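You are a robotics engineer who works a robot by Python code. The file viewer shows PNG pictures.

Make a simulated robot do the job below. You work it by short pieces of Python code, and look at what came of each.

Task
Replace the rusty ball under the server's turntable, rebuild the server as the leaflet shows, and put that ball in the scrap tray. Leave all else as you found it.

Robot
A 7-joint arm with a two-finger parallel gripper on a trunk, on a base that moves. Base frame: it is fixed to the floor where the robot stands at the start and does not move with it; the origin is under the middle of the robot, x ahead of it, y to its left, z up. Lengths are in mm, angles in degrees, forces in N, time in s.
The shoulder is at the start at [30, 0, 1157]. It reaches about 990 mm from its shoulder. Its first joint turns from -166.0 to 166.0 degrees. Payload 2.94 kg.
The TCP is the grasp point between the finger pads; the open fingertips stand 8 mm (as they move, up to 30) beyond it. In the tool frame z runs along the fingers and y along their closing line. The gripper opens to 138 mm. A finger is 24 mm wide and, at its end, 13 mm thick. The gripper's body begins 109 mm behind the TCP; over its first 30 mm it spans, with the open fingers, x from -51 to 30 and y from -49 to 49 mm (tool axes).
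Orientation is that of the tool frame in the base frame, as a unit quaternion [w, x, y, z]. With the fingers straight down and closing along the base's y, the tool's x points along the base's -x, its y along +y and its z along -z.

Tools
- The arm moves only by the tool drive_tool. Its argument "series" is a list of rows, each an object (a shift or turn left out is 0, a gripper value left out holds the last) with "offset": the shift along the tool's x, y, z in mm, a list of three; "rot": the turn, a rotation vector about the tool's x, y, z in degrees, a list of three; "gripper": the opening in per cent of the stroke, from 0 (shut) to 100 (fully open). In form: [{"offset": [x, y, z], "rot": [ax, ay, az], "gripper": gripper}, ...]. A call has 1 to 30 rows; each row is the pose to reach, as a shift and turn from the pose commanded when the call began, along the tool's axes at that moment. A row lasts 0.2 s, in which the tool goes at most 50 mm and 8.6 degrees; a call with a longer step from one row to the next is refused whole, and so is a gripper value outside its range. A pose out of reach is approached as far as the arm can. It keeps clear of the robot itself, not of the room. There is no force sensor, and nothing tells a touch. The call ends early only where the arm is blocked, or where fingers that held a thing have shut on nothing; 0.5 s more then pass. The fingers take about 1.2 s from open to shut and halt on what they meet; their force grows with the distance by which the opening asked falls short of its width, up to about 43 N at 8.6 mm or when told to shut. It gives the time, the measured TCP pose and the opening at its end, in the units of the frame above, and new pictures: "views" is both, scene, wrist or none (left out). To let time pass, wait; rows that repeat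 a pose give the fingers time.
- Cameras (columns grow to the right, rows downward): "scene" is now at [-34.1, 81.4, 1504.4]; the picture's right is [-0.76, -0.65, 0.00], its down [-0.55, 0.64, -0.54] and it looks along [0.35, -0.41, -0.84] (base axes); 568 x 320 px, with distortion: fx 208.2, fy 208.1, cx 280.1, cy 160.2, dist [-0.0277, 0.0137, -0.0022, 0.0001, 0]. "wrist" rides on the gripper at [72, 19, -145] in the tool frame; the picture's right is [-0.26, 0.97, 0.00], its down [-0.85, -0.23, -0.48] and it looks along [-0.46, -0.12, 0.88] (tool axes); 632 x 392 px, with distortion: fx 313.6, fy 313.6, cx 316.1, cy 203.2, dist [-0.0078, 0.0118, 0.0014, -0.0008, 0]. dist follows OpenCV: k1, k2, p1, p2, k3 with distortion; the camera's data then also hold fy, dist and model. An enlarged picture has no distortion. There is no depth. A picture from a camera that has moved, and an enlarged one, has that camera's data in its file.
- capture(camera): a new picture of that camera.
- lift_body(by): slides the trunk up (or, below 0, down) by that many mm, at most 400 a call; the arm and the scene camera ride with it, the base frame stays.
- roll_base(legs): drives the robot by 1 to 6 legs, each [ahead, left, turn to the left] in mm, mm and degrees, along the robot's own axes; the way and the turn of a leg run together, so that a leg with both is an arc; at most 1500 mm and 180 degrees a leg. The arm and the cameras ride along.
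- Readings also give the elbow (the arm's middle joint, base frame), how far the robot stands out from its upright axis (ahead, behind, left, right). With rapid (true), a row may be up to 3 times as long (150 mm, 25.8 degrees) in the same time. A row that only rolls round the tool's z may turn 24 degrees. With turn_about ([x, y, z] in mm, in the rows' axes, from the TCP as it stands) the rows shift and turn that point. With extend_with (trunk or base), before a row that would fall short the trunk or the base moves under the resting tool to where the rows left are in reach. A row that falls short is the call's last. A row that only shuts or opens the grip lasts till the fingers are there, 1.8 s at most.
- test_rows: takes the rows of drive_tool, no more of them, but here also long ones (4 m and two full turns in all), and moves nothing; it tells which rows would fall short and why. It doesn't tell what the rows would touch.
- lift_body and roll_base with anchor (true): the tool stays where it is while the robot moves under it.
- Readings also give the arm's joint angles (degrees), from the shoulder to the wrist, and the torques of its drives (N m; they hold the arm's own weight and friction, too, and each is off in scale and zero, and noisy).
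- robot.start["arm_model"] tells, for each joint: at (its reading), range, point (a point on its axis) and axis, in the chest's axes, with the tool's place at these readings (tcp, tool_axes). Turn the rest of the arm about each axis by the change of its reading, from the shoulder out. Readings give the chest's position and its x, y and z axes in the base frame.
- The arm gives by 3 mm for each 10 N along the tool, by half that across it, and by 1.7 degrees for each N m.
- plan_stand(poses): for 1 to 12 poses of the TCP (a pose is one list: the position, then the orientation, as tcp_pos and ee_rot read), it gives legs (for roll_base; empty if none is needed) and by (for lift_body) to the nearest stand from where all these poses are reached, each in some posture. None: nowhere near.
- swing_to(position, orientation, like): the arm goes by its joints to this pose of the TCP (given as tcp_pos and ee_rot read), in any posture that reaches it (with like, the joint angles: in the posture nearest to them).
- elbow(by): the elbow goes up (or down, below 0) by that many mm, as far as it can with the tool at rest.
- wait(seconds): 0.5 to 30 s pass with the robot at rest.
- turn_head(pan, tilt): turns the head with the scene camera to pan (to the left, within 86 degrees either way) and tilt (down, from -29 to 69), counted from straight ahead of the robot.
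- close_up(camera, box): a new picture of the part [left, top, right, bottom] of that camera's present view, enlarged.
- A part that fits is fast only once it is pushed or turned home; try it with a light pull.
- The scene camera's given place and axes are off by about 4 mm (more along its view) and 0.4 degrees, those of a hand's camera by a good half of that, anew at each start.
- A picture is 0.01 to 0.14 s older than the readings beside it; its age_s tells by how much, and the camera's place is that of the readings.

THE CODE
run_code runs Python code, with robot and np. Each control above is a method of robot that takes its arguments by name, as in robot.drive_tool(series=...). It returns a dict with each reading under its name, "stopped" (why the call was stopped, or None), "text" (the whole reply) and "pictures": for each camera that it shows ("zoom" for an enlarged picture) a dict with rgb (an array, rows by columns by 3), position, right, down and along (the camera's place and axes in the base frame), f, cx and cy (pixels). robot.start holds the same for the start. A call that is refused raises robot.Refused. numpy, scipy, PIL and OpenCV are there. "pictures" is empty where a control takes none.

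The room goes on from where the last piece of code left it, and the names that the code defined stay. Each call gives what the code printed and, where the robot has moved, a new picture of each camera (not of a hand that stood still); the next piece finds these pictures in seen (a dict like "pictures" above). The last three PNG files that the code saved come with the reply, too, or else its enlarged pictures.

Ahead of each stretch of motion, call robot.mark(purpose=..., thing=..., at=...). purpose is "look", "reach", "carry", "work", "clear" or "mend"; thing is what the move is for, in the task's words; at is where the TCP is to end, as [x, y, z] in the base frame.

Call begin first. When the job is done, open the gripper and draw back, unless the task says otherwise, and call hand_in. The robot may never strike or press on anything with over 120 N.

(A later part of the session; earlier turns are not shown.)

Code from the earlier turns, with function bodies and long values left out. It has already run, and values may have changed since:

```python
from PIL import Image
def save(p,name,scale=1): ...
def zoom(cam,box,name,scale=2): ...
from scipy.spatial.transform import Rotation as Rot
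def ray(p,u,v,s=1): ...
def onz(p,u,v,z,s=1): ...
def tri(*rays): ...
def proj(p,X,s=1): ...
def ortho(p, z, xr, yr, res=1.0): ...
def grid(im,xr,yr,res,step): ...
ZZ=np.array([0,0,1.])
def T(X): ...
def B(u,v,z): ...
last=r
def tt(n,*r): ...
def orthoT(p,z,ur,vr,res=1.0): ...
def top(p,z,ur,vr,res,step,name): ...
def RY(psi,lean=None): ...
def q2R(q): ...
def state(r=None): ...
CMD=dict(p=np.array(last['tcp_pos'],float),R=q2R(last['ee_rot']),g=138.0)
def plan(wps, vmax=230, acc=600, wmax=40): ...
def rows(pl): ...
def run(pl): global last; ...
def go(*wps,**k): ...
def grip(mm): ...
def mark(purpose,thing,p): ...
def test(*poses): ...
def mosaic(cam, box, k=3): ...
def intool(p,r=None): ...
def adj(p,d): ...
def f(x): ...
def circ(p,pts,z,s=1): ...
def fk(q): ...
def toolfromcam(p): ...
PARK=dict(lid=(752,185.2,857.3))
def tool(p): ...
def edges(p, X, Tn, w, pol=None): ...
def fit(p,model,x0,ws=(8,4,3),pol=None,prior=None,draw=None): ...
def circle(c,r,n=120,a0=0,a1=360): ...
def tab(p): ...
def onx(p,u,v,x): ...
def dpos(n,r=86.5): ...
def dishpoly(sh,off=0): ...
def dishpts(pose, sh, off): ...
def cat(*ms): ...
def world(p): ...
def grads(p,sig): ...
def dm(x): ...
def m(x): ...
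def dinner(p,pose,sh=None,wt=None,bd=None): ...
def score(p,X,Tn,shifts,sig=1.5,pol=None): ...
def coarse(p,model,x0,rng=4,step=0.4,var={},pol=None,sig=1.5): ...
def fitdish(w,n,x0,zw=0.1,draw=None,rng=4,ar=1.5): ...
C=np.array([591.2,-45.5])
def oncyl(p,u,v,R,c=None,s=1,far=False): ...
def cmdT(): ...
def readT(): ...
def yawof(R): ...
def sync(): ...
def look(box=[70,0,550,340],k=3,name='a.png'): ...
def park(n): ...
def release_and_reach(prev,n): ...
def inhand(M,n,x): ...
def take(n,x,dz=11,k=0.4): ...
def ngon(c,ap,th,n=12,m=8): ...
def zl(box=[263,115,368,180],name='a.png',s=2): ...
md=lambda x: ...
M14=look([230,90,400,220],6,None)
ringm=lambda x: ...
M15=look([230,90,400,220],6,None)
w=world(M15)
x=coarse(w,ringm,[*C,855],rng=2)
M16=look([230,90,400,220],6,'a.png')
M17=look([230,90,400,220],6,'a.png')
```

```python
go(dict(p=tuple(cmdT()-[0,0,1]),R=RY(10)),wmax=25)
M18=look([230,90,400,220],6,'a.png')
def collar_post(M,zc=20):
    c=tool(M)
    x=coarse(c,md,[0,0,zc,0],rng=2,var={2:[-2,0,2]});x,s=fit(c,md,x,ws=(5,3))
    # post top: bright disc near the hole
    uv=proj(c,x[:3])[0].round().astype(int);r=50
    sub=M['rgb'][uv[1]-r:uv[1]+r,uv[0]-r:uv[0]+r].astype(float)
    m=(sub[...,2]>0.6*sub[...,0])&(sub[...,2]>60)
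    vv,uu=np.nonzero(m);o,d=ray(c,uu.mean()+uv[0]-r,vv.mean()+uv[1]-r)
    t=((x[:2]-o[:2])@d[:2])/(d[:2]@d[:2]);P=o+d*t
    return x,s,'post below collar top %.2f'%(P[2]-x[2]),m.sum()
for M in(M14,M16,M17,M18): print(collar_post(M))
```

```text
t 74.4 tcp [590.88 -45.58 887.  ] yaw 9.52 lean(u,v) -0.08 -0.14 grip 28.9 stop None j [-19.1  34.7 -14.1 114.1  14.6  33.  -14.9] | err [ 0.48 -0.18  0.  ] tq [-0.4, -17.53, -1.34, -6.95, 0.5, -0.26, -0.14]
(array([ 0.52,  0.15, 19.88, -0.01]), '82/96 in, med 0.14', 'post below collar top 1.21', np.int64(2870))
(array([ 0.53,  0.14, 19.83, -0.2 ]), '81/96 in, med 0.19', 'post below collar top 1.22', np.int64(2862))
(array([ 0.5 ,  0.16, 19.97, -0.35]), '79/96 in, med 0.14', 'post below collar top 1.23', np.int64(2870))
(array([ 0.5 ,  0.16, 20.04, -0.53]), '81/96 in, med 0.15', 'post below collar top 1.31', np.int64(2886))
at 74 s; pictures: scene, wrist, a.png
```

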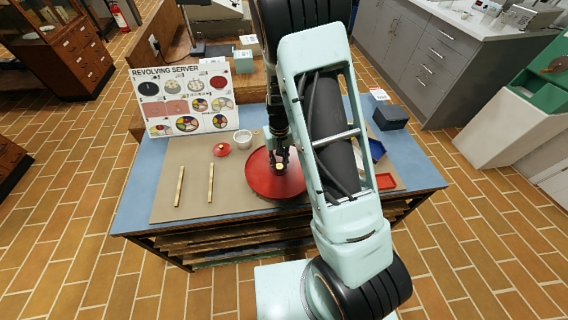

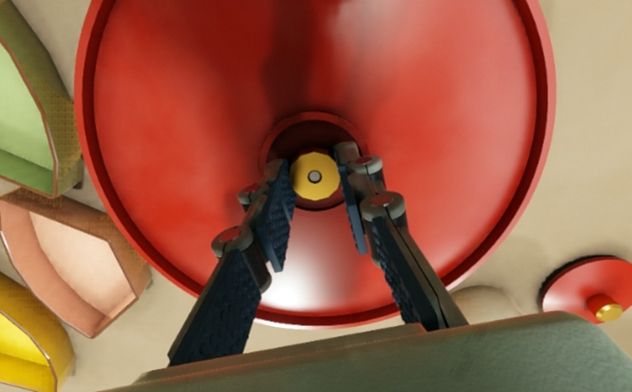

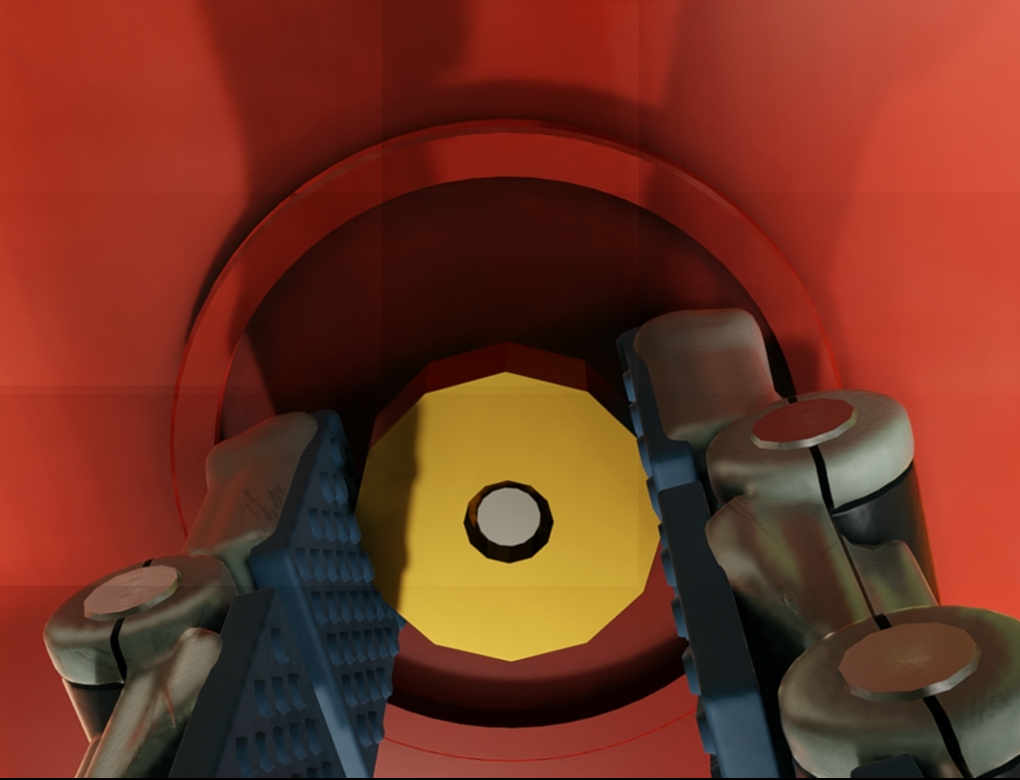

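```python
def allow(): return last.get("joints allow a turn about the tool's z of")
print(allow())
def roll(dpsi,dz=0,g=None,rate=22):
    # turn about the vertical by dpsi (anticlockwise from above); the small axial shift goes with the slow first and last rows
    a=abs(dpsi);sg=np.sign(dpsi);e=min(8,a/2);n=int(np.ceil((a-2*e)/rate))
    A=np.r_[e,e+(a-2*e)*np.arange(1,n+1)/max(n,1),a];p0,R_=CMD['p'],CMD['R']
    run([(p0+ZZ*dz*(1 if i==len(A)-1 else 0.6),Rot.from_rotvec(ZZ*np.radians(sg*t))*R_,CMD['g'] if g is None else g) for i,t in enumerate(A)])
mark('work','brass nut',cmdT()+[0,0,1])
roll(170,1.0);print(allow())
M19=look([230,90,400,220],6,'a.png');print(collar_post(M19))
```

```text
[230.0, -220.0]
t 76.5 tcp [592.01 -46.   887.4 ] yaw -179.73 lean(u,v) -0.11 -0.02 grip 27.8 stop None j [  15.    37.    27.4  114.1  -28.6   35.6 -149.2] | err [ 1.61 -0.6  -0.6 ] tq [-0.4, -17.83, 3.26, -7.1, 0.41, -0.92, -0.11]
[360.0, -50.0]
code45:11: RuntimeWarning: Mean of empty slice.
  vv,uu=np.nonzero(m);o,d=ray(c,uu.mean()+uv[0]-r,vv.mean()+uv[1]-r)
numpy/_core/_methods.py:144: RuntimeWarning: invalid value encountered in scalar divide
  ret = ret.dtype.type(ret / rcount)
(array([ 0.74,  0.11, 20.78, -6.74]), '71/96 in, med 0.21', 'post below collar top nan', np.int64(0))
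at 76 s; pictures: scene, wrist, a.png
```

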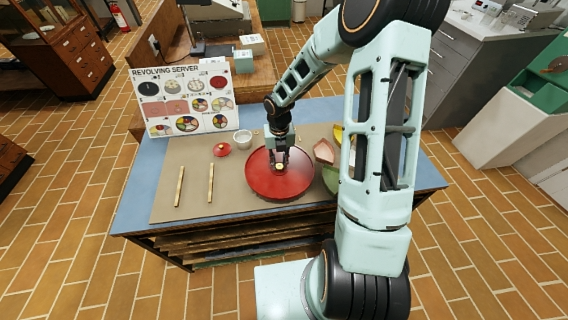

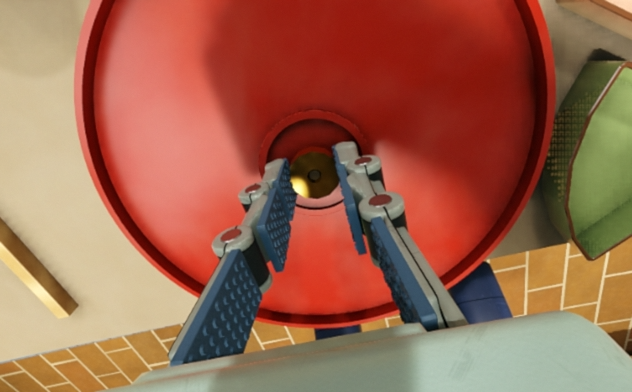

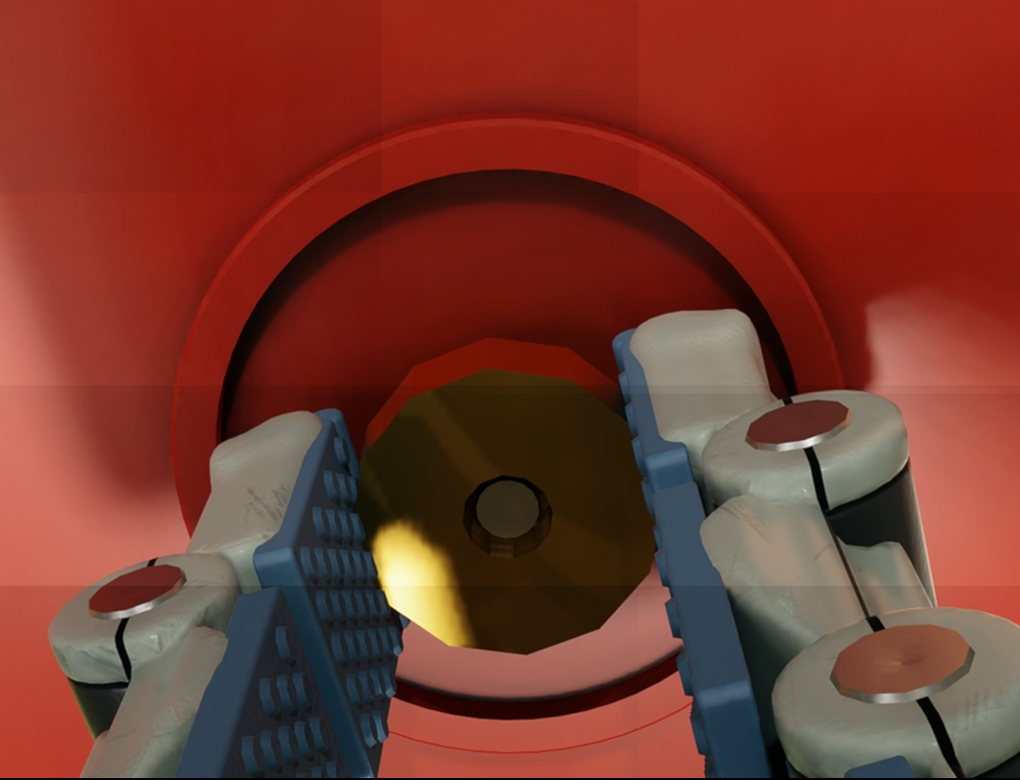

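```python
mark('work','brass nut',cmdT()-[0,0,1])
grip(39); roll(-353,-1.0); print(allow())
M20=look([230,90,400,220],6,None)
def nutfit(M,zc=20,draw='a.png'):
    c=tool(M);x=coarse(c,md,[0,0,zc,0],rng=3.2,var={2:[-2,0,2],3:np.arange(-15,15,3)});x,s=fit(c,md,x,ws=(5,3),draw=draw);print('nut in tool',x,s)
    return x
x=nutfit(M20)
```

```text
t 77.2 tcp [592.03 -45.24 889.  ] yaw 179.91 lean(u,v) 0.00 0.00 grip 38.9 stop None j [  14.9   36.9   27.4  114.1  -28.5   35.7 -148.8] | err [1.63 0.16 1.  ] tq [0.83, -15.52, 1.36, -5.26, 0.27, -0.01, -0.09]
t 81.2 tcp [591.91 -45.18 887.8 ] yaw -173.01 lean(u,v) 0.03 0.36 grip 38.9 stop None j [-50.   48.9 -54.9 114.4  56.2  48.3 134.9] | err [1.51 0.22 0.8 ] tq [0.06, -15.06, -7.02, -4.99, 0.25, -0.05, -0.02]
[40.0, -360.0]
nut in tool [ 1.17  1.22 21.02 -0.02] 93/96 in, med 0.19
at 81 s; pictures: scene, wrist, a.png
```

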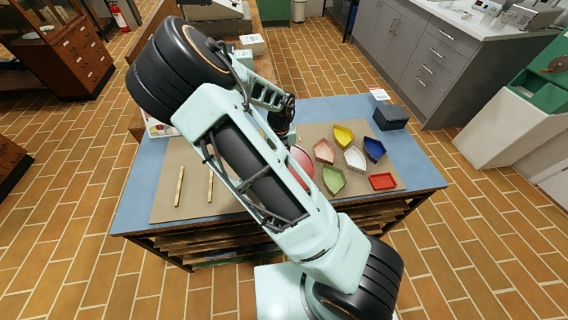

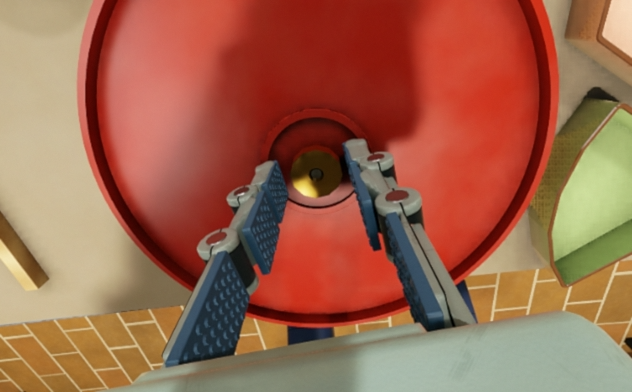

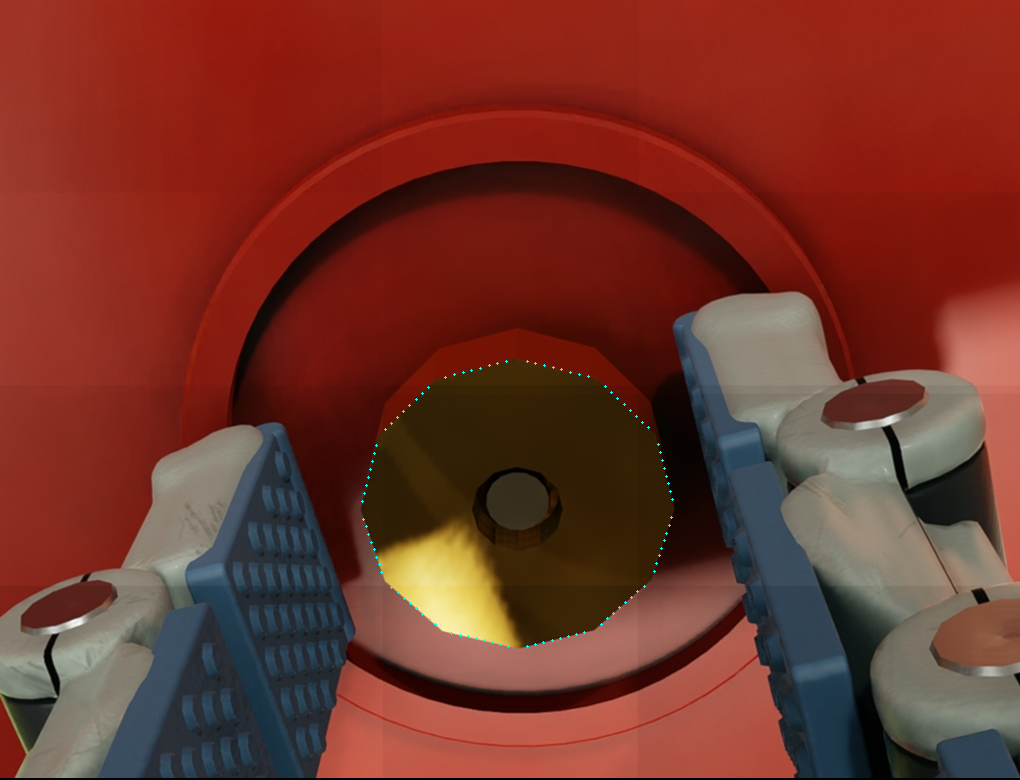

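```python
def gripmove(d,g): run([(CMD['p']+B(*d),CMD['R'],CMD['g']),(CMD['p']+B(*d),CMD['R'],g)])
gripmove((0.4,-0.7,-1.0),15)
mark('work','brass nut',cmdT()+[0,0,3.5])
roll(360,3.5,rate=19);print(allow())
M21=look([230,90,400,220],6,None);x=nutfit(M21)
```

```text
t 82.7 tcp [590.61 -47.39 887.3 ] yaw -173.14 lean(u,v) 0.03 0.36 grip 27.7 stop None j [-50.   48.9 -54.9 114.5  56.2  48.2 134.9] | err [-0.19 -1.29  1.3 ] tq [-1.16, -14.85, -6.6, -5.66, 0.56, 0.44, 0.0]
t 87.3 tcp [589.75 -46.54 887.3 ] yaw -172.55 lean(u,v) 0.08 -0.33 grip 27.7 stop None j [  16.    36.9   28.8  114.4  -29.9   35.9 -155.1] | err [-1.05 -0.44 -2.2 ] tq [-0.82, -15.16, 3.23, -5.7, 0.79, -0.2, -0.04]
[360.0, -40.0]
nut in tool [ 1.36  0.1  20.79 -7.44] 75/96 in, med 0.24
at 87 s; pictures: scene, wrist, a.png
```

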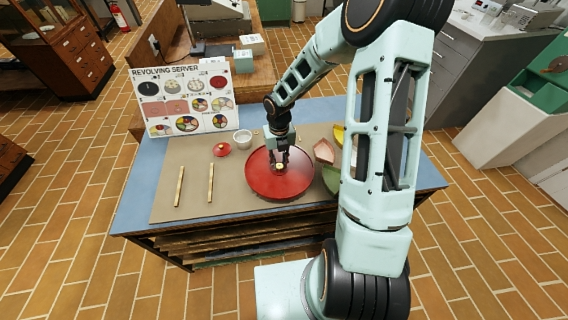

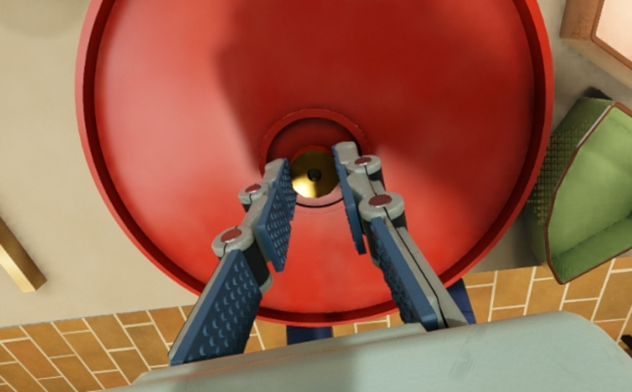

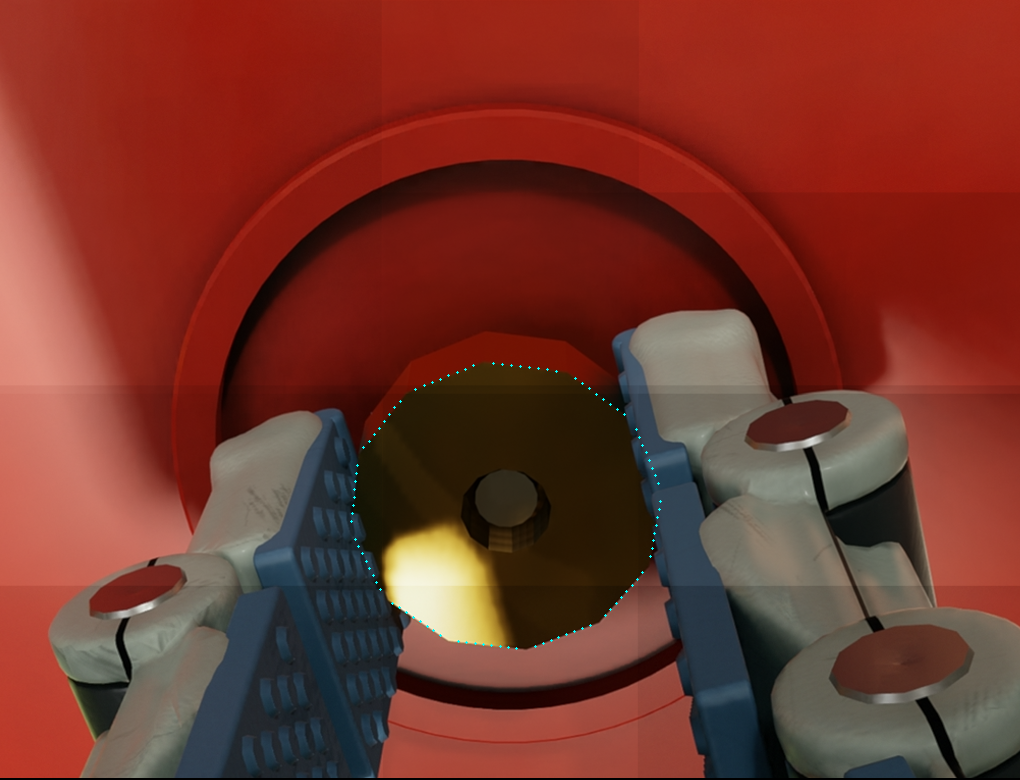

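```python
go(dict(p=tuple(cmdT()+[0,0,2.5]),v=15))
M22=look([230,90,400,220],6,None);x=nutfit(M22)
```

```text
t 87.6 tcp [589.75 -46.54 887.3 ] yaw -172.55 lean(u,v) 0.06 -0.22 grip 27.7 stop None j [  16.1   36.9   28.8  114.5  -29.9   35.9 -155.2] | err [-1.05 -0.44 -4.7 ] tq [-0.56, -18.24, 3.73, -6.38, 0.75, -0.2, -0.08]
nut in tool [ 1.37  0.1  20.75 -7.42] 75/96 in, med 0.26
at 88 s; pictures: scene, wrist, a.png
```

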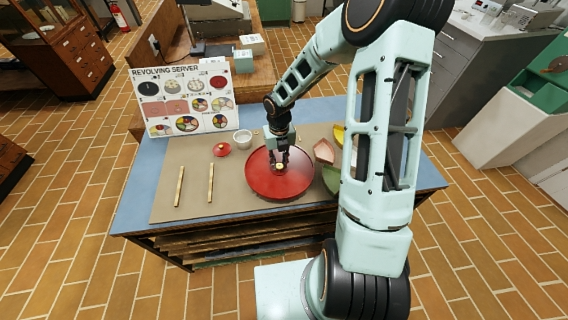

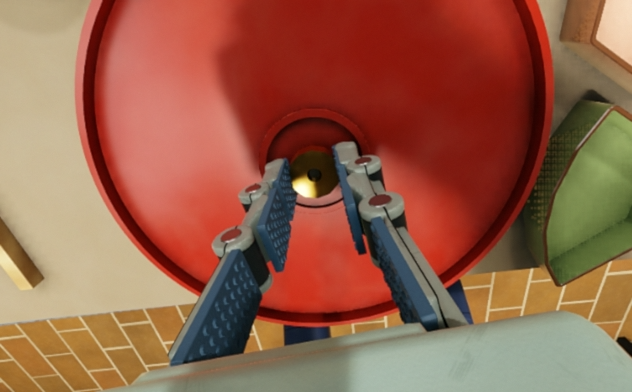

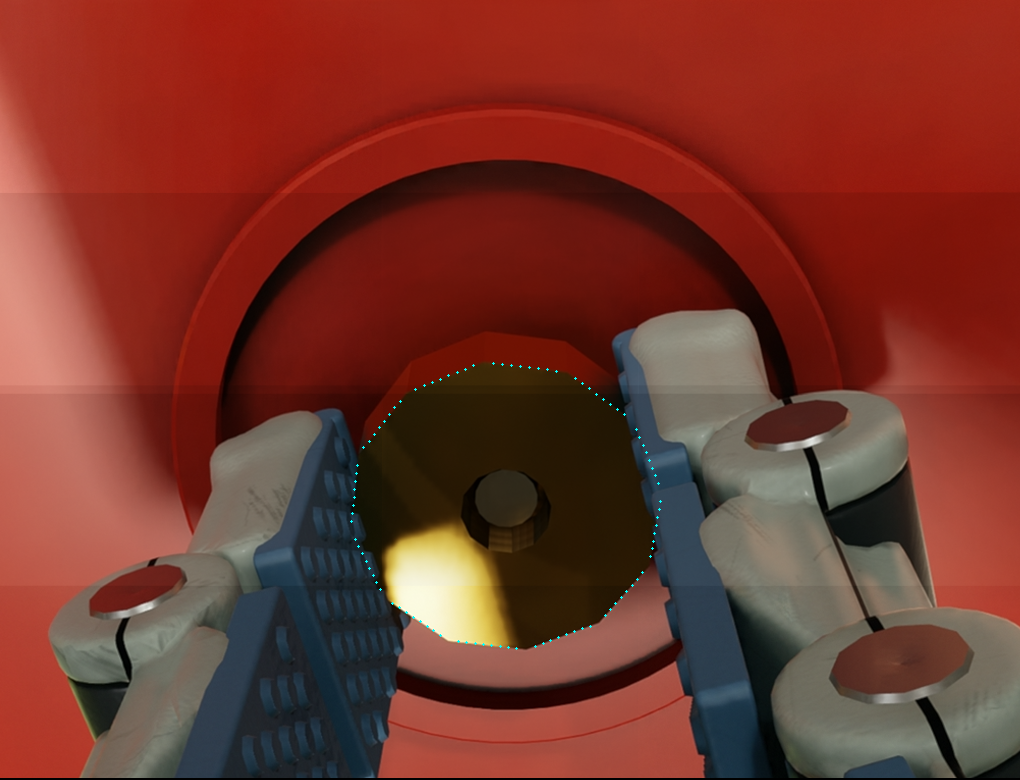

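```python
def rewind(x,to,z):
    # open, and roll to the flat nearest to 'to' degrees of turn
    d=-x[3]+(yawof(q2R(last['ee_rot']))-yawof(CMD['R'])+180)%360-180; d+=30*np.round((to-d)/30)
    mark('work','brass nut',(*cmdT()[:2],z))
    gripmove((0,0,z-cmdT()[2]),39); roll(d)
    return nutfit(look([230,90,400,220],6,None))
def tool2tab(d): return T(CMD['R'].apply(d))
x=rewind(x,-352,887.8)
d=tool2tab([0.5*(x[0]-0.85),0.5*(x[1]-0.1),x[2]-20]);print(d)
gripmove(d,21)
roll(355,5.0,rate=19);print(allow())
M23=look([230,90,400,220],6,None);x=nutfit(M23)
```

```text
t 88.3 tcp [589.76 -44.61 887.  ] yaw -172.89 lean(u,v) 0.17 0.28 grip 38.5 stop None j [  16.3   37.2   28.9  114.5  -29.7   35.4 -155.1] | err [-1.04  1.49 -0.8 ] tq [0.23, -16.06, 1.06, -6.04, 0.3, 0.0, 0.01]
t 92.3 tcp [590.84 -45.48 886.8 ] yaw -165.42 lean(u,v) -0.07 0.22 grip 38.5 stop None j [-49.3  48.  -53.6 114.4  54.7  47.6 128.6] | err [ 0.04  0.62 -1.  ] tq [0.87, -14.38, -6.64, -4.99, 0.24, -0.05, -0.11]
nut in tool [ 1.06  1.58 20.38 -0.05] 95/96 in, med 0.18
[ 0.29 -0.69 -0.38]
t 93.7 tcp [590.85 -46.34 889.1 ] yaw -165.19 lean(u,v) -0.07 0.22 grip 28.5 stop None j [-49.   48.1 -53.5 114.2  54.6  47.5 128.2] | err [-0.24  0.45  1.68] tq [0.18, -14.97, -6.68, -4.93, 0.23, 0.12, -0.1]
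t 98.2 tcp [592.33 -47.69 889.8 ] yaw -169.91 lean(u,v) -0.17 0.19 grip 27.7 stop None j [  17.1   37.1   29.7  114.1  -29.8   36.5 -158.2] | err [ 1.25 -0.91 -2.62] tq [0.52, -20.18, 2.72, -7.88, 0.28, 0.02, -0.09]
[360.0, -40.0]
nut in tool [ 0.6   0.05 20.47 -7.51] 69/96 in, med 0.22
at 98 s; pictures: scene, wrist, a.png
```

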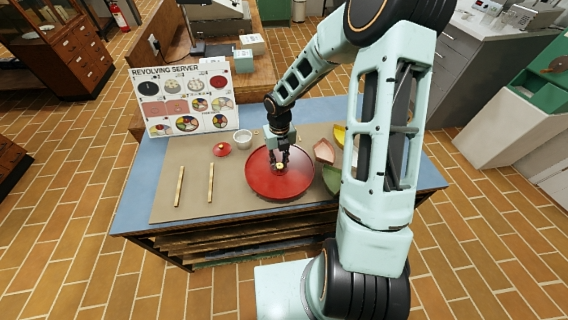

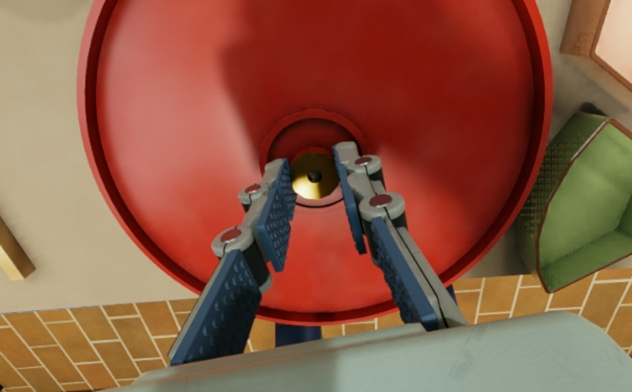

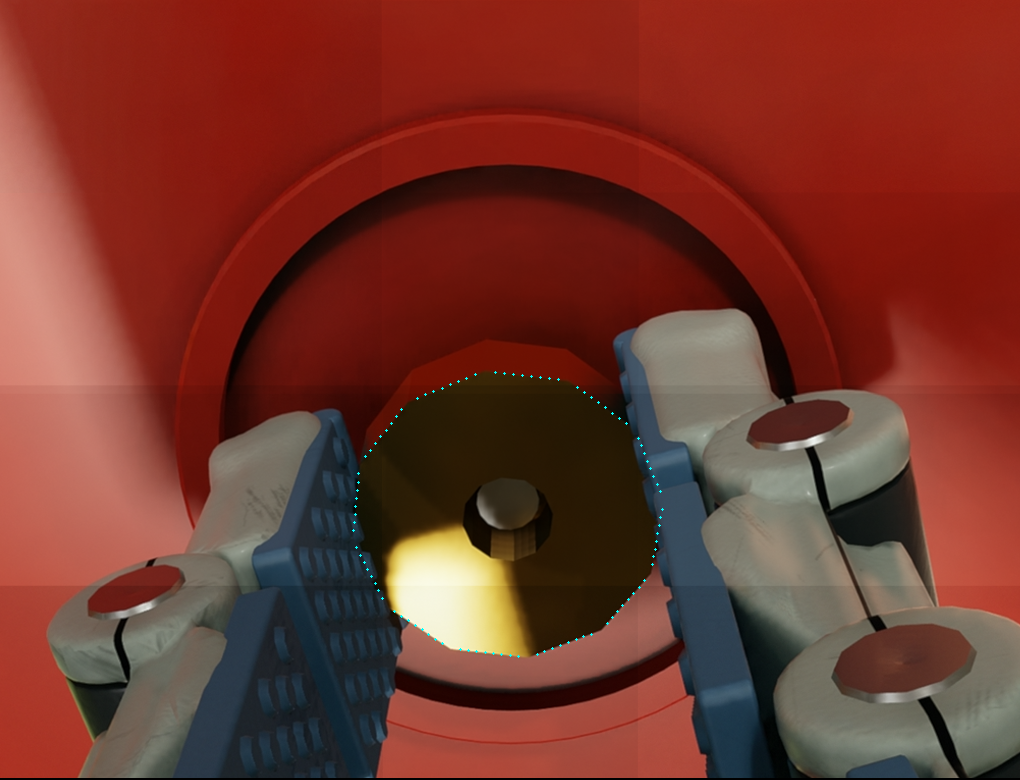

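```python
TURNS=[25,170,360,355]
def rimz(z0=30):
    M=look([60,0,570,340],2,None);c=tool(M);mm=lambda x:circle(x[:3],135,360)
    y=coarse(c,mm,[0,0,z0],rng=3,var={2:np.arange(-6,7,1.)},pol=(0.3,-0.8,-0.5));return fit(c,mm,y,ws=(3,2),pol=(0.3,-0.8,-0.5))[0]
print('nut over rim',rimz()[2]-x[2])
def stroke(x,dz=4.3):
    x=rewind(x,-355,cmdT()[2]-3.2)
    d=tool2tab([0.3*(x[0]-0.85),0.3*(x[1]-0.1),0.7*(x[2]-20)]);print(d)
    gripmove(d,21)
    roll(353,dz,rate=20);TURNS.append(353)
    x=nutfit(look([230,90,400,220],6,None));print('nut over rim',rimz(cmdT()[2]-860)[2]-x[2]);return x
x=stroke(x)
```

```text
nut over rim 5.309653587686235
t 98.9 tcp [590.79 -47.86 889.4 ] yaw -169.91 lean(u,v) -0.06 0.22 grip 39.3 stop None j [  17.1   37.3   29.6  114.1  -29.9   36.4 -158.2] | err [-0.3  -1.07  0.18] tq [-0.21, -15.42, 1.2, -5.59, 0.17, -0.04, -0.03]
t 102.9 tcp [591.09 -46.14 890.4 ] yaw -162.55 lean(u,v) 0.39 0.26 grip 39.3 stop None j [-49.8  48.  -54.4 114.8  55.4  47.6 124.9] | err [0.   0.65 1.18] tq [0.33, -14.98, -6.65, -5.02, 0.17, 0.05, -0.07]
nut in tool [ 1.89  1.32 20.01  0.16] 88/96 in, med 0.22
[ 0.41 -0.26 -0.01]
t 103.8 tcp [591.22 -46.19 888.1 ] yaw -162.44 lean(u,v) 0.36 0.37 grip 28.9 stop None j [-49.6  48.1 -54.3 114.7  55.4  47.7 124.8] | err [-0.27  0.85 -1.11] tq [0.08, -15.01, -7.41, -4.82, 0.15, -0.09, -0.04]
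t 108.0 tcp [590.07 -46.53 891.6 ] yaw -168.98 lean(u,v) -0.33 -0.09 grip 27.7 stop None j [  16.    36.6   28.6  114.1  -28.7   36.6 -159.9] | err [-1.43  0.51 -1.91] tq [1.15, -19.65, 1.8, -9.23, -0.35, -0.21, -0.12]
nut in tool [ 1.63  0.05 20.83 -7.26] 77/96 in, med 0.21
nut over rim 6.504680301901757
at 108 s; pictures: scene, wrist, a.png
```

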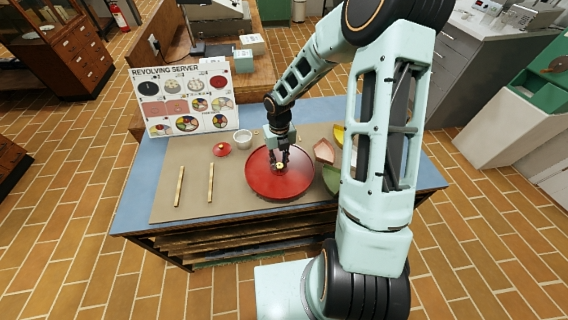

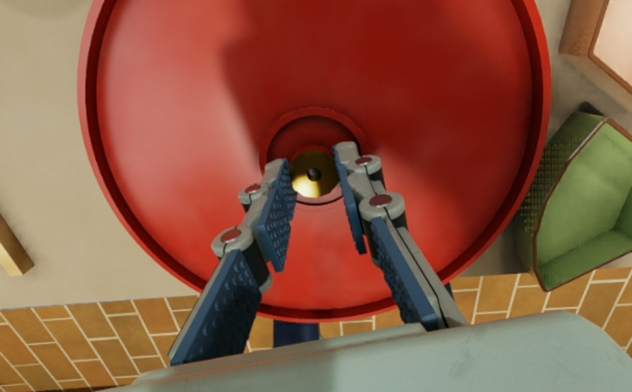

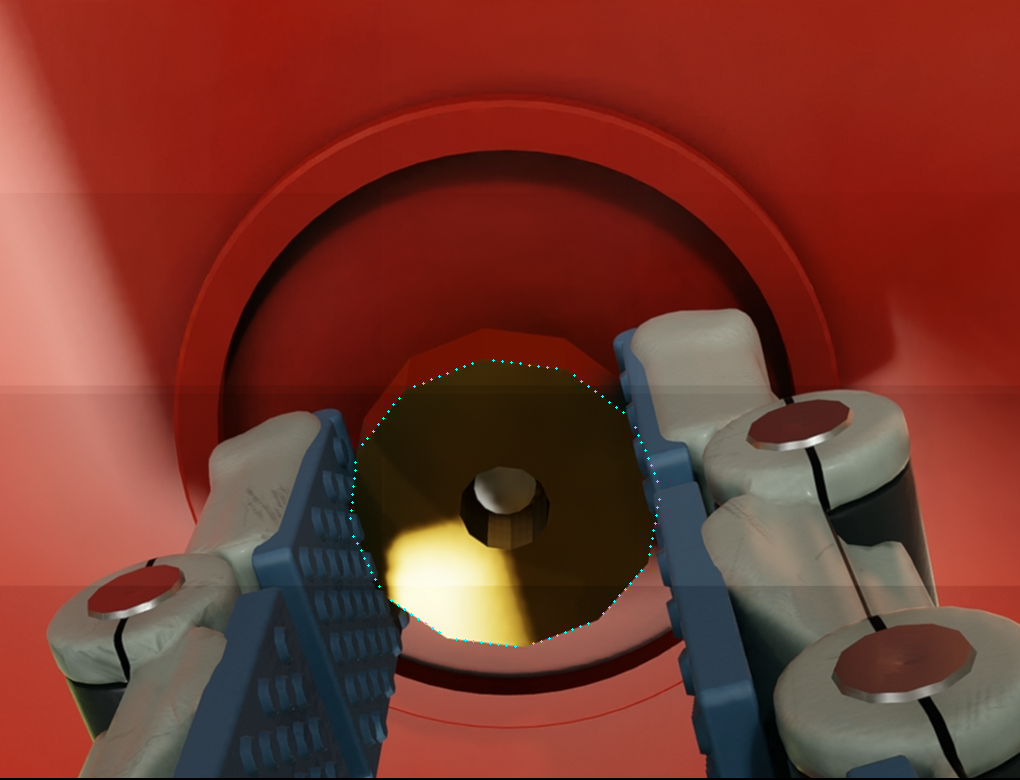

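```python
x=stroke(x,4.6)
```

```text
t 108.7 tcp [590.61 -44.61 892.  ] yaw -169.33 lean(u,v) 0.08 0.14 grip 39.2 stop None j [  15.9   36.5   28.5  114.4  -28.6   35.9 -159.6] | err [-0.88  2.44  1.69] tq [-0.05, -15.4, 1.04, -5.77, 0.26, 0.12, -0.04]
t 112.7 tcp [593.3  -46.57 890.5 ] yaw -161.98 lean(u,v) -0.18 -0.18 grip 39.2 stop None j [-49.8  48.7 -54.7 113.8  54.9  48.6 125.1] | err [1.8  0.47 0.19] tq [0.39, -15.21, -6.69, -5.03, 0.14, 0.0, -0.1]
nut in tool [-0.25 -0.39 20.71 -0.38] 92/96 in, med 0.13
[-0.36  0.04 -0.5 ]
t 113.6 tcp [590.6  -45.68 889.3 ] yaw -161.52 lean(u,v) -0.25 0.03 grip 28.8 stop None j [-49.7  48.6 -54.5 114.   54.9  48.3 124.6] | err [-0.54  1.32 -0.51] tq [0.69, -15.28, -6.96, -4.96, 0.1, -0.04, -0.12]
t 117.7 tcp [590.53 -45.5  892.6 ] yaw -168.40 lean(u,v) 0.03 -0.11 grip 27.5 stop None j [  16.    36.4   28.8  114.3  -28.9   36.4 -160.2] | err [-0.61  1.51 -1.81] tq [0.16, -15.2, 2.34, -6.04, 0.41, -0.23, -0.07]
nut in tool [ 0.9   0.04 19.98 -7.71] 75/96 in, med 0.19
nut over rim 7.126257659732008
at 118 s; pictures: scene, wrist, a.png
```

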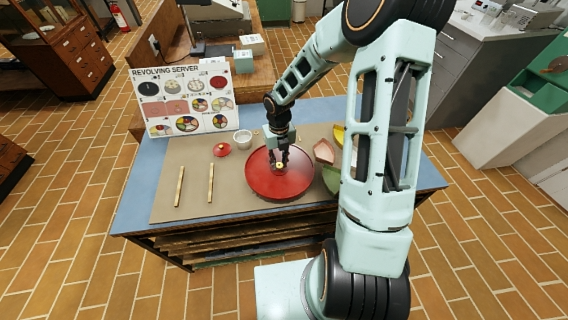

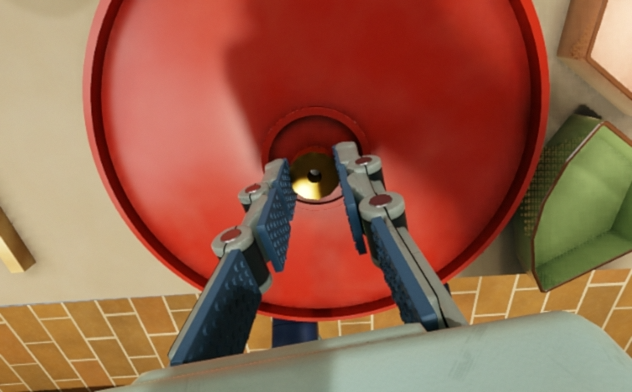

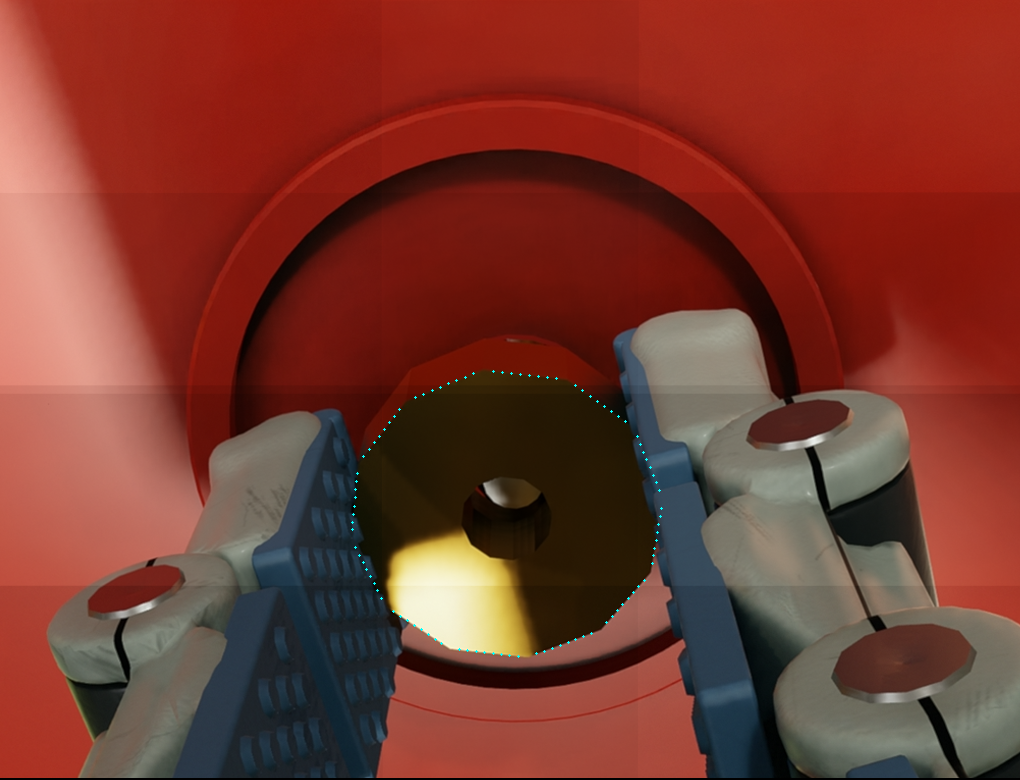

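```python
p=cmdT()
mark('carry','brass nut',(780,-80,842))
go(dict(p=(p[0],p[1],p[2]+12),v=30,r=0),dict(p=(p[0],p[1],925),r=10),dict(p=(780,-80,915),R=RY(90),r=20),dict(p=(780,-80,855)),dict(p=(780,-80,842),v=30))
M24=look([230,90,400,220],6,None);x=nutfit(M24)
Sw=zoom('scene',[232,135,327,188],'c.png',2.5)
```

```text
t 122.1 tcp [781.7  -77.51 844.1 ] yaw 90.22 lean(u,v) 0.32 0.06 grip 27.5 stop None j [  1.5  61.    7.   67.   -7.6  52.1 -83.9] | err [1.7  2.49 2.1 ] tq [0.26, -19.32, -0.71, -7.34, 0.14, -0.42, -0.1]
nut in tool [ 1.11  0.12 19.48 -7.81] 77/96 in, med 0.11
at 122 s; pictures: scene, wrist, a.png, c.png
```

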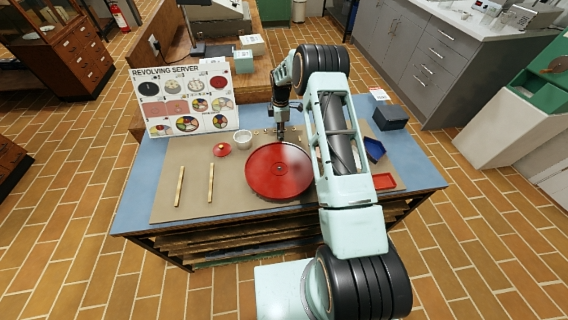

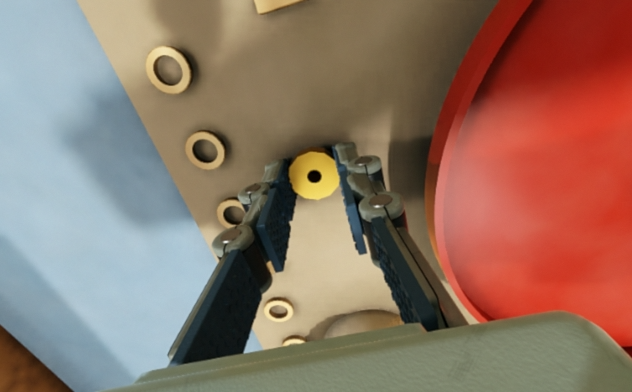

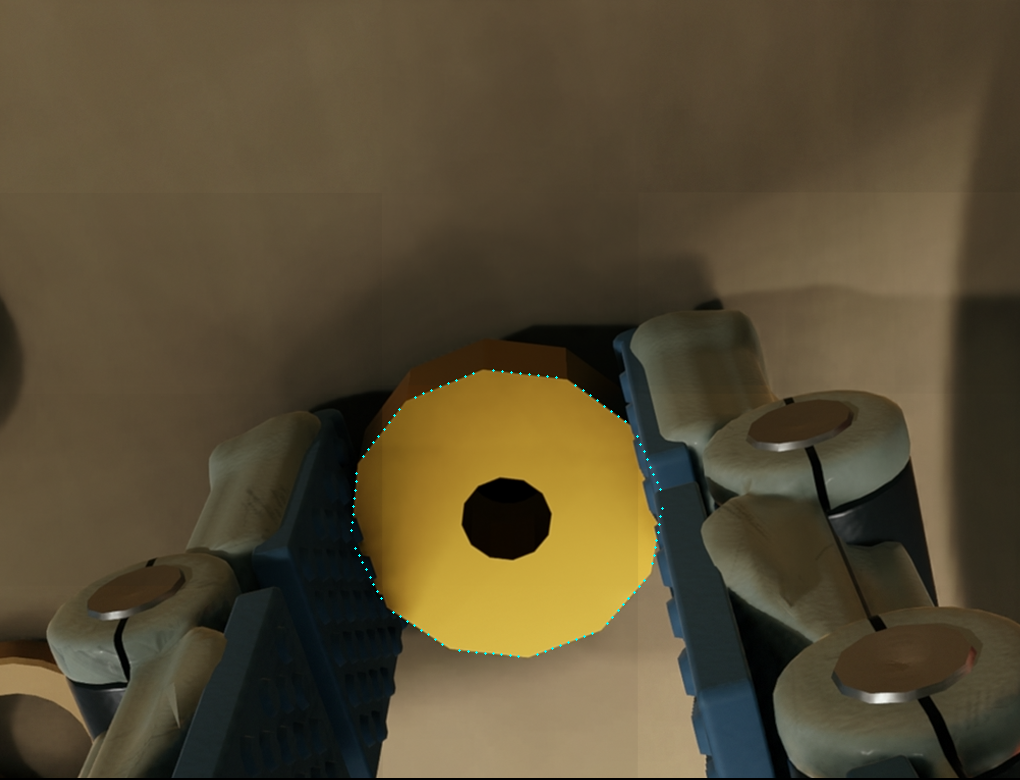

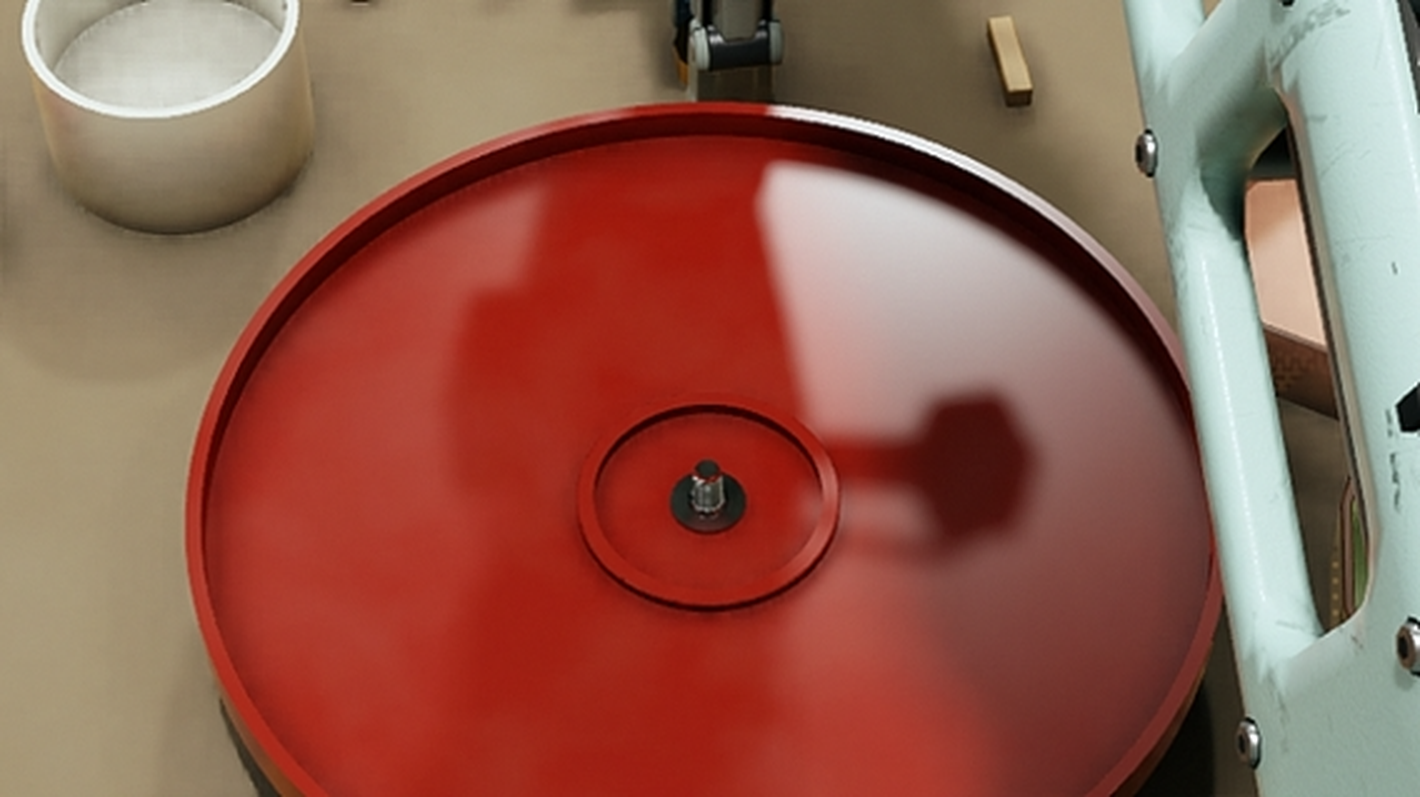

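```python
PARK['nut']=tuple(cmdT())
mark('clear','brass nut',(780,-80,900)); gripmove((0,0,1),40)
C=np.array([590.8,-45.8])
mark('reach','washer',(*C,880))
go(dict(p=(780,-80,915),r=15),dict(p=(*C,915),R=RY(0),g=25,r=10),dict(p=(*C,891),v=50))
M25=look([230,90,400,220],6,'a.png')
Sw2=zoom('scene',[232,135,327,188],'c.png',2.5)
```

```text
t 122.8 tcp [781.81 -77.79 843.8 ] yaw 90.06 lean(u,v) -0.28 0.19 grip 39.8 stop None j [  1.6  61.4   7.1  66.2  -7.5  53.  -84.1] | err [1.81 2.21 0.8 ] tq [0.25, -23.47, -0.38, -7.55, 0.24, 0.01, -0.07]
t 126.7 tcp [590.72 -44.89 892.3 ] yaw 0.38 lean(u,v) 0.11 0.02 grip 25.8 stop None j [-18.7  33.8 -13.3 114.5  13.6  33.1  -4.4] | err [-0.08  0.91  1.3 ] tq [0.15, -15.45, -2.17, -5.81, 0.23, 0.17, -0.02]
at 127 s; pictures: scene, wrist, a.png, c.png
```

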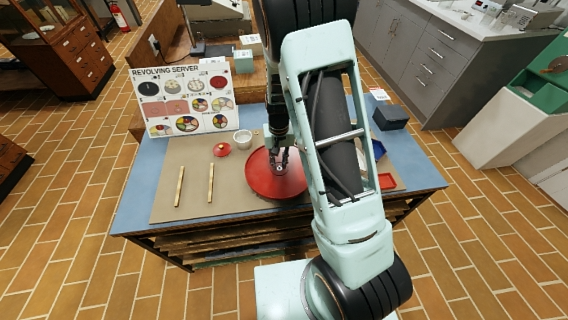

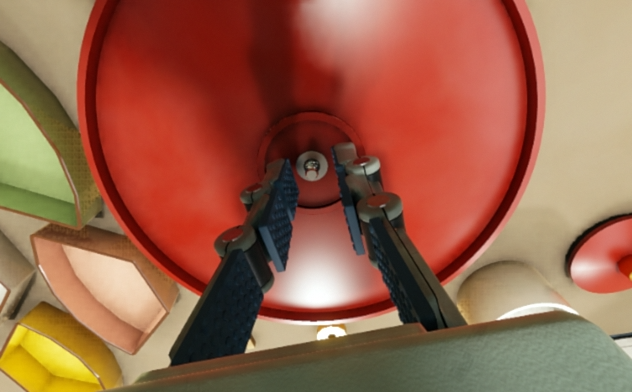

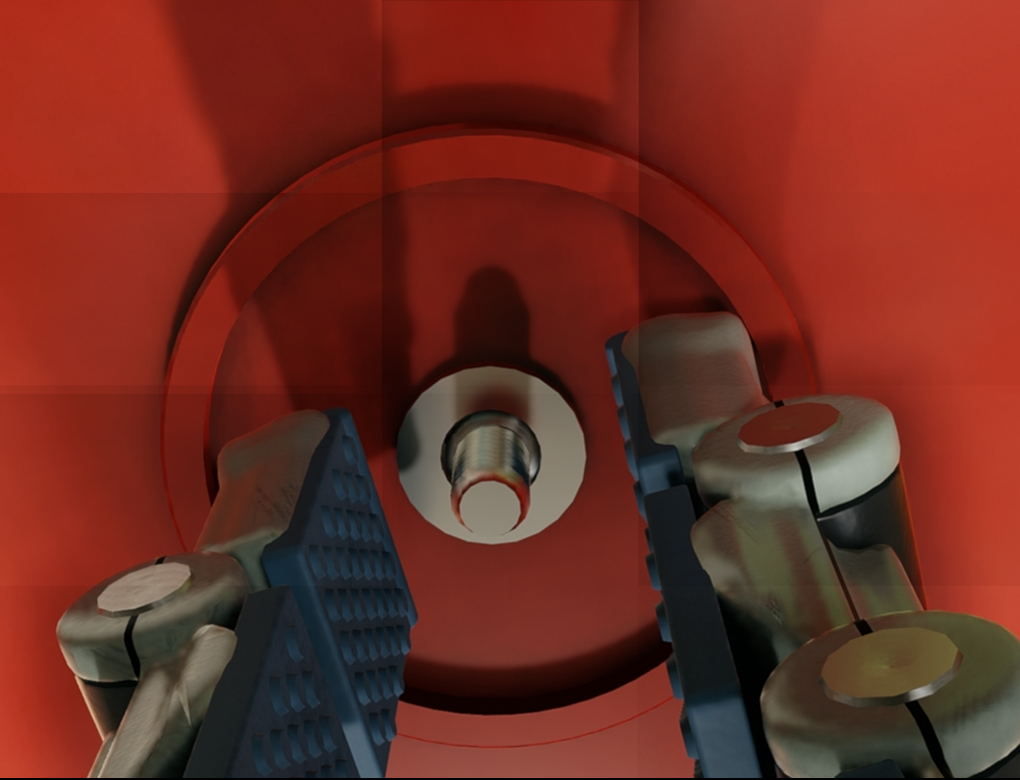

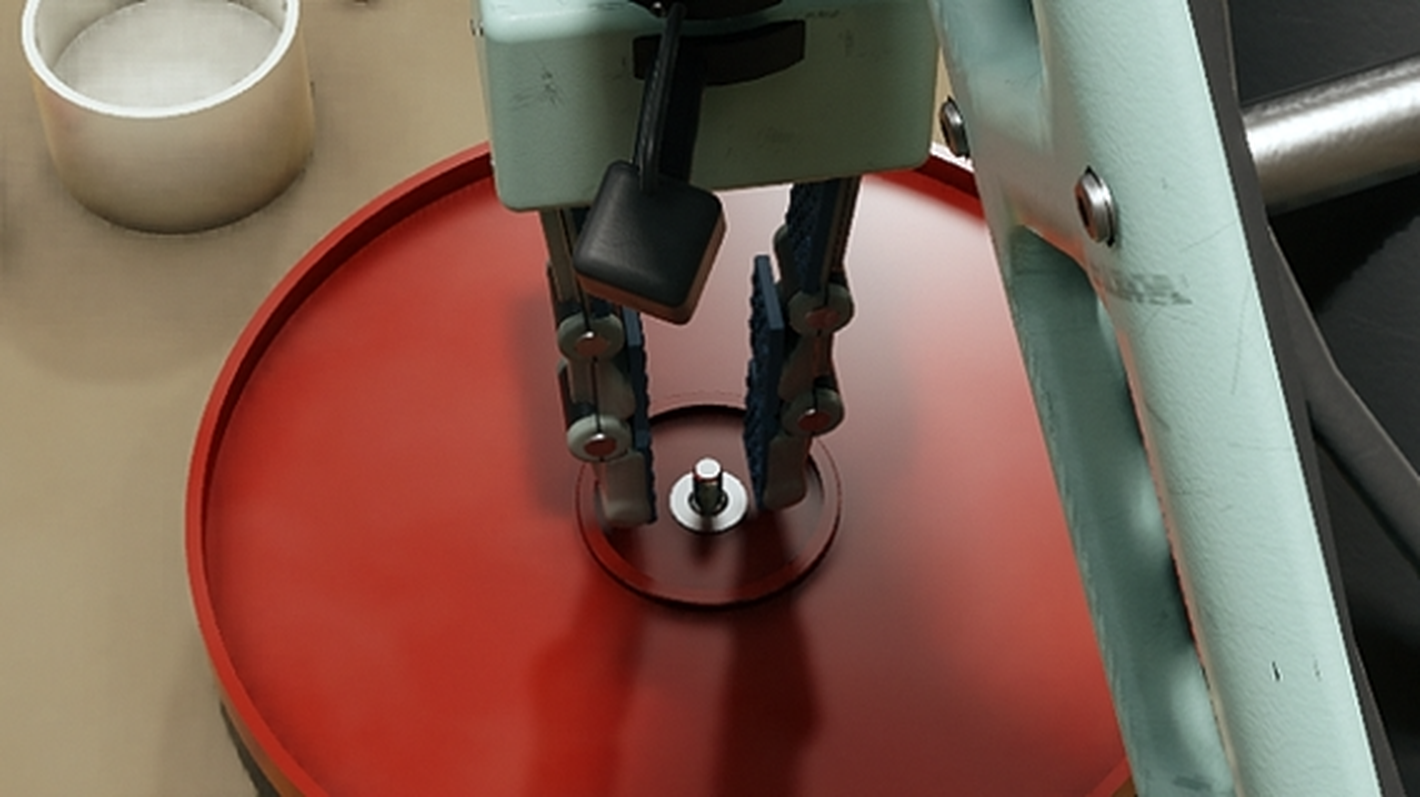

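```python
c=tool(M25)
def cfit(c,r,x0,ws=(5,3),pol=None,rng=3,a0=0,a1=360,zs=(-2,0,2),draw=None,zw=0):
    mm=lambda x:circle(x[:3],r,120,a0,a1);y=coarse(c,mm,x0,rng=rng,step=0.25,var={2:zs},pol=pol);return fit(c,mm,y,ws=ws,pol=pol,draw=draw,prior=lambda x:[(x[2]-x0[2])*zw])
print('washer',cfit(c,9.95,[0,-2,39]))
print('post',cfit(c,2.98,[0,-2,26],zs=[0],zw=10,rng=1.5,pol=(0.3,0.6,0.6)))
def circT(c,pts,z):
    Q=np.array([onz(c,u,v,z)[:2] for u,v in pts]);A=np.c_[2*Q,np.ones(len(Q))];w=np.linalg.lstsq(A,(Q**2).sum(1),rcond=None)[0]
    return np.r_[w[:2],np.sqrt(w[2]+w[0]**2+w[1]**2)]
for z in(36,38,40,42): print(z,'ring in',circT(c,[(492,178),(209,430),(492,714),(650,665)],z),'out',circT(c,[(492,135),(165,430),(492,746),(816,390)],z),'washer',circT(c,[(492,366),(397,455),(492,544),(585,455)],z))
for z in(38,40,42,44): print(z,onz(c,492,697,z),onz(c,492,714,z),onz(c,492,126,z),onz(c,492,135,z))
Image.fromarray((255*(M25['rgb'][330:560,370:620]/255.)**0.55).astype(np.uint8)).resize((1000,920),Image.LANCZOS).save('a.png')
```

```text
washer (array([-0.11, -2.  , 39.63]), '120/120 in, med 0.17')
post (array([ 0.13, -1.02, 26.  ]), '27/120 in, med 0.49')
36 ring in [ 0.43 -1.69 29.22] out [ 0.29 -1.59 33.58] washer [ 1.23 -1.54  9.72]
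38 ring in [-0.34 -1.93 29.55] out [-0.48 -1.83 33.96] washer [ 0.47 -1.77  9.83]
40 ring in [-1.11 -2.17 29.87] out [-1.25 -2.07 34.33] washer [-0.29 -2.01  9.93]
42 ring in [-1.88 -2.41 30.19] out [-2.02 -2.3  34.7 ] washer [-1.05 -2.25 10.04]
38 [-27.    -9.34  38.  ] [-29.09  -9.93  38.  ] [32.96  7.41 38.  ] [32.15  7.18 38.  ]
40 [-28.06  -9.66  40.  ] [-30.17 -10.25  40.  ] [32.56  7.27 40.  ] [31.74  7.04 40.  ]
42 [-29.12  -9.98  42.  ] [-31.26 -10.58  42.  ] [32.15  7.14 42.  ] [31.32  6.91 42.  ]
44 [-30.18 -10.3   44.  ] [-32.34 -10.91  44.  ] [31.75  7.   44.  ] [30.91  6.77 44.  ]
at 127 s; pictures: a.png
```

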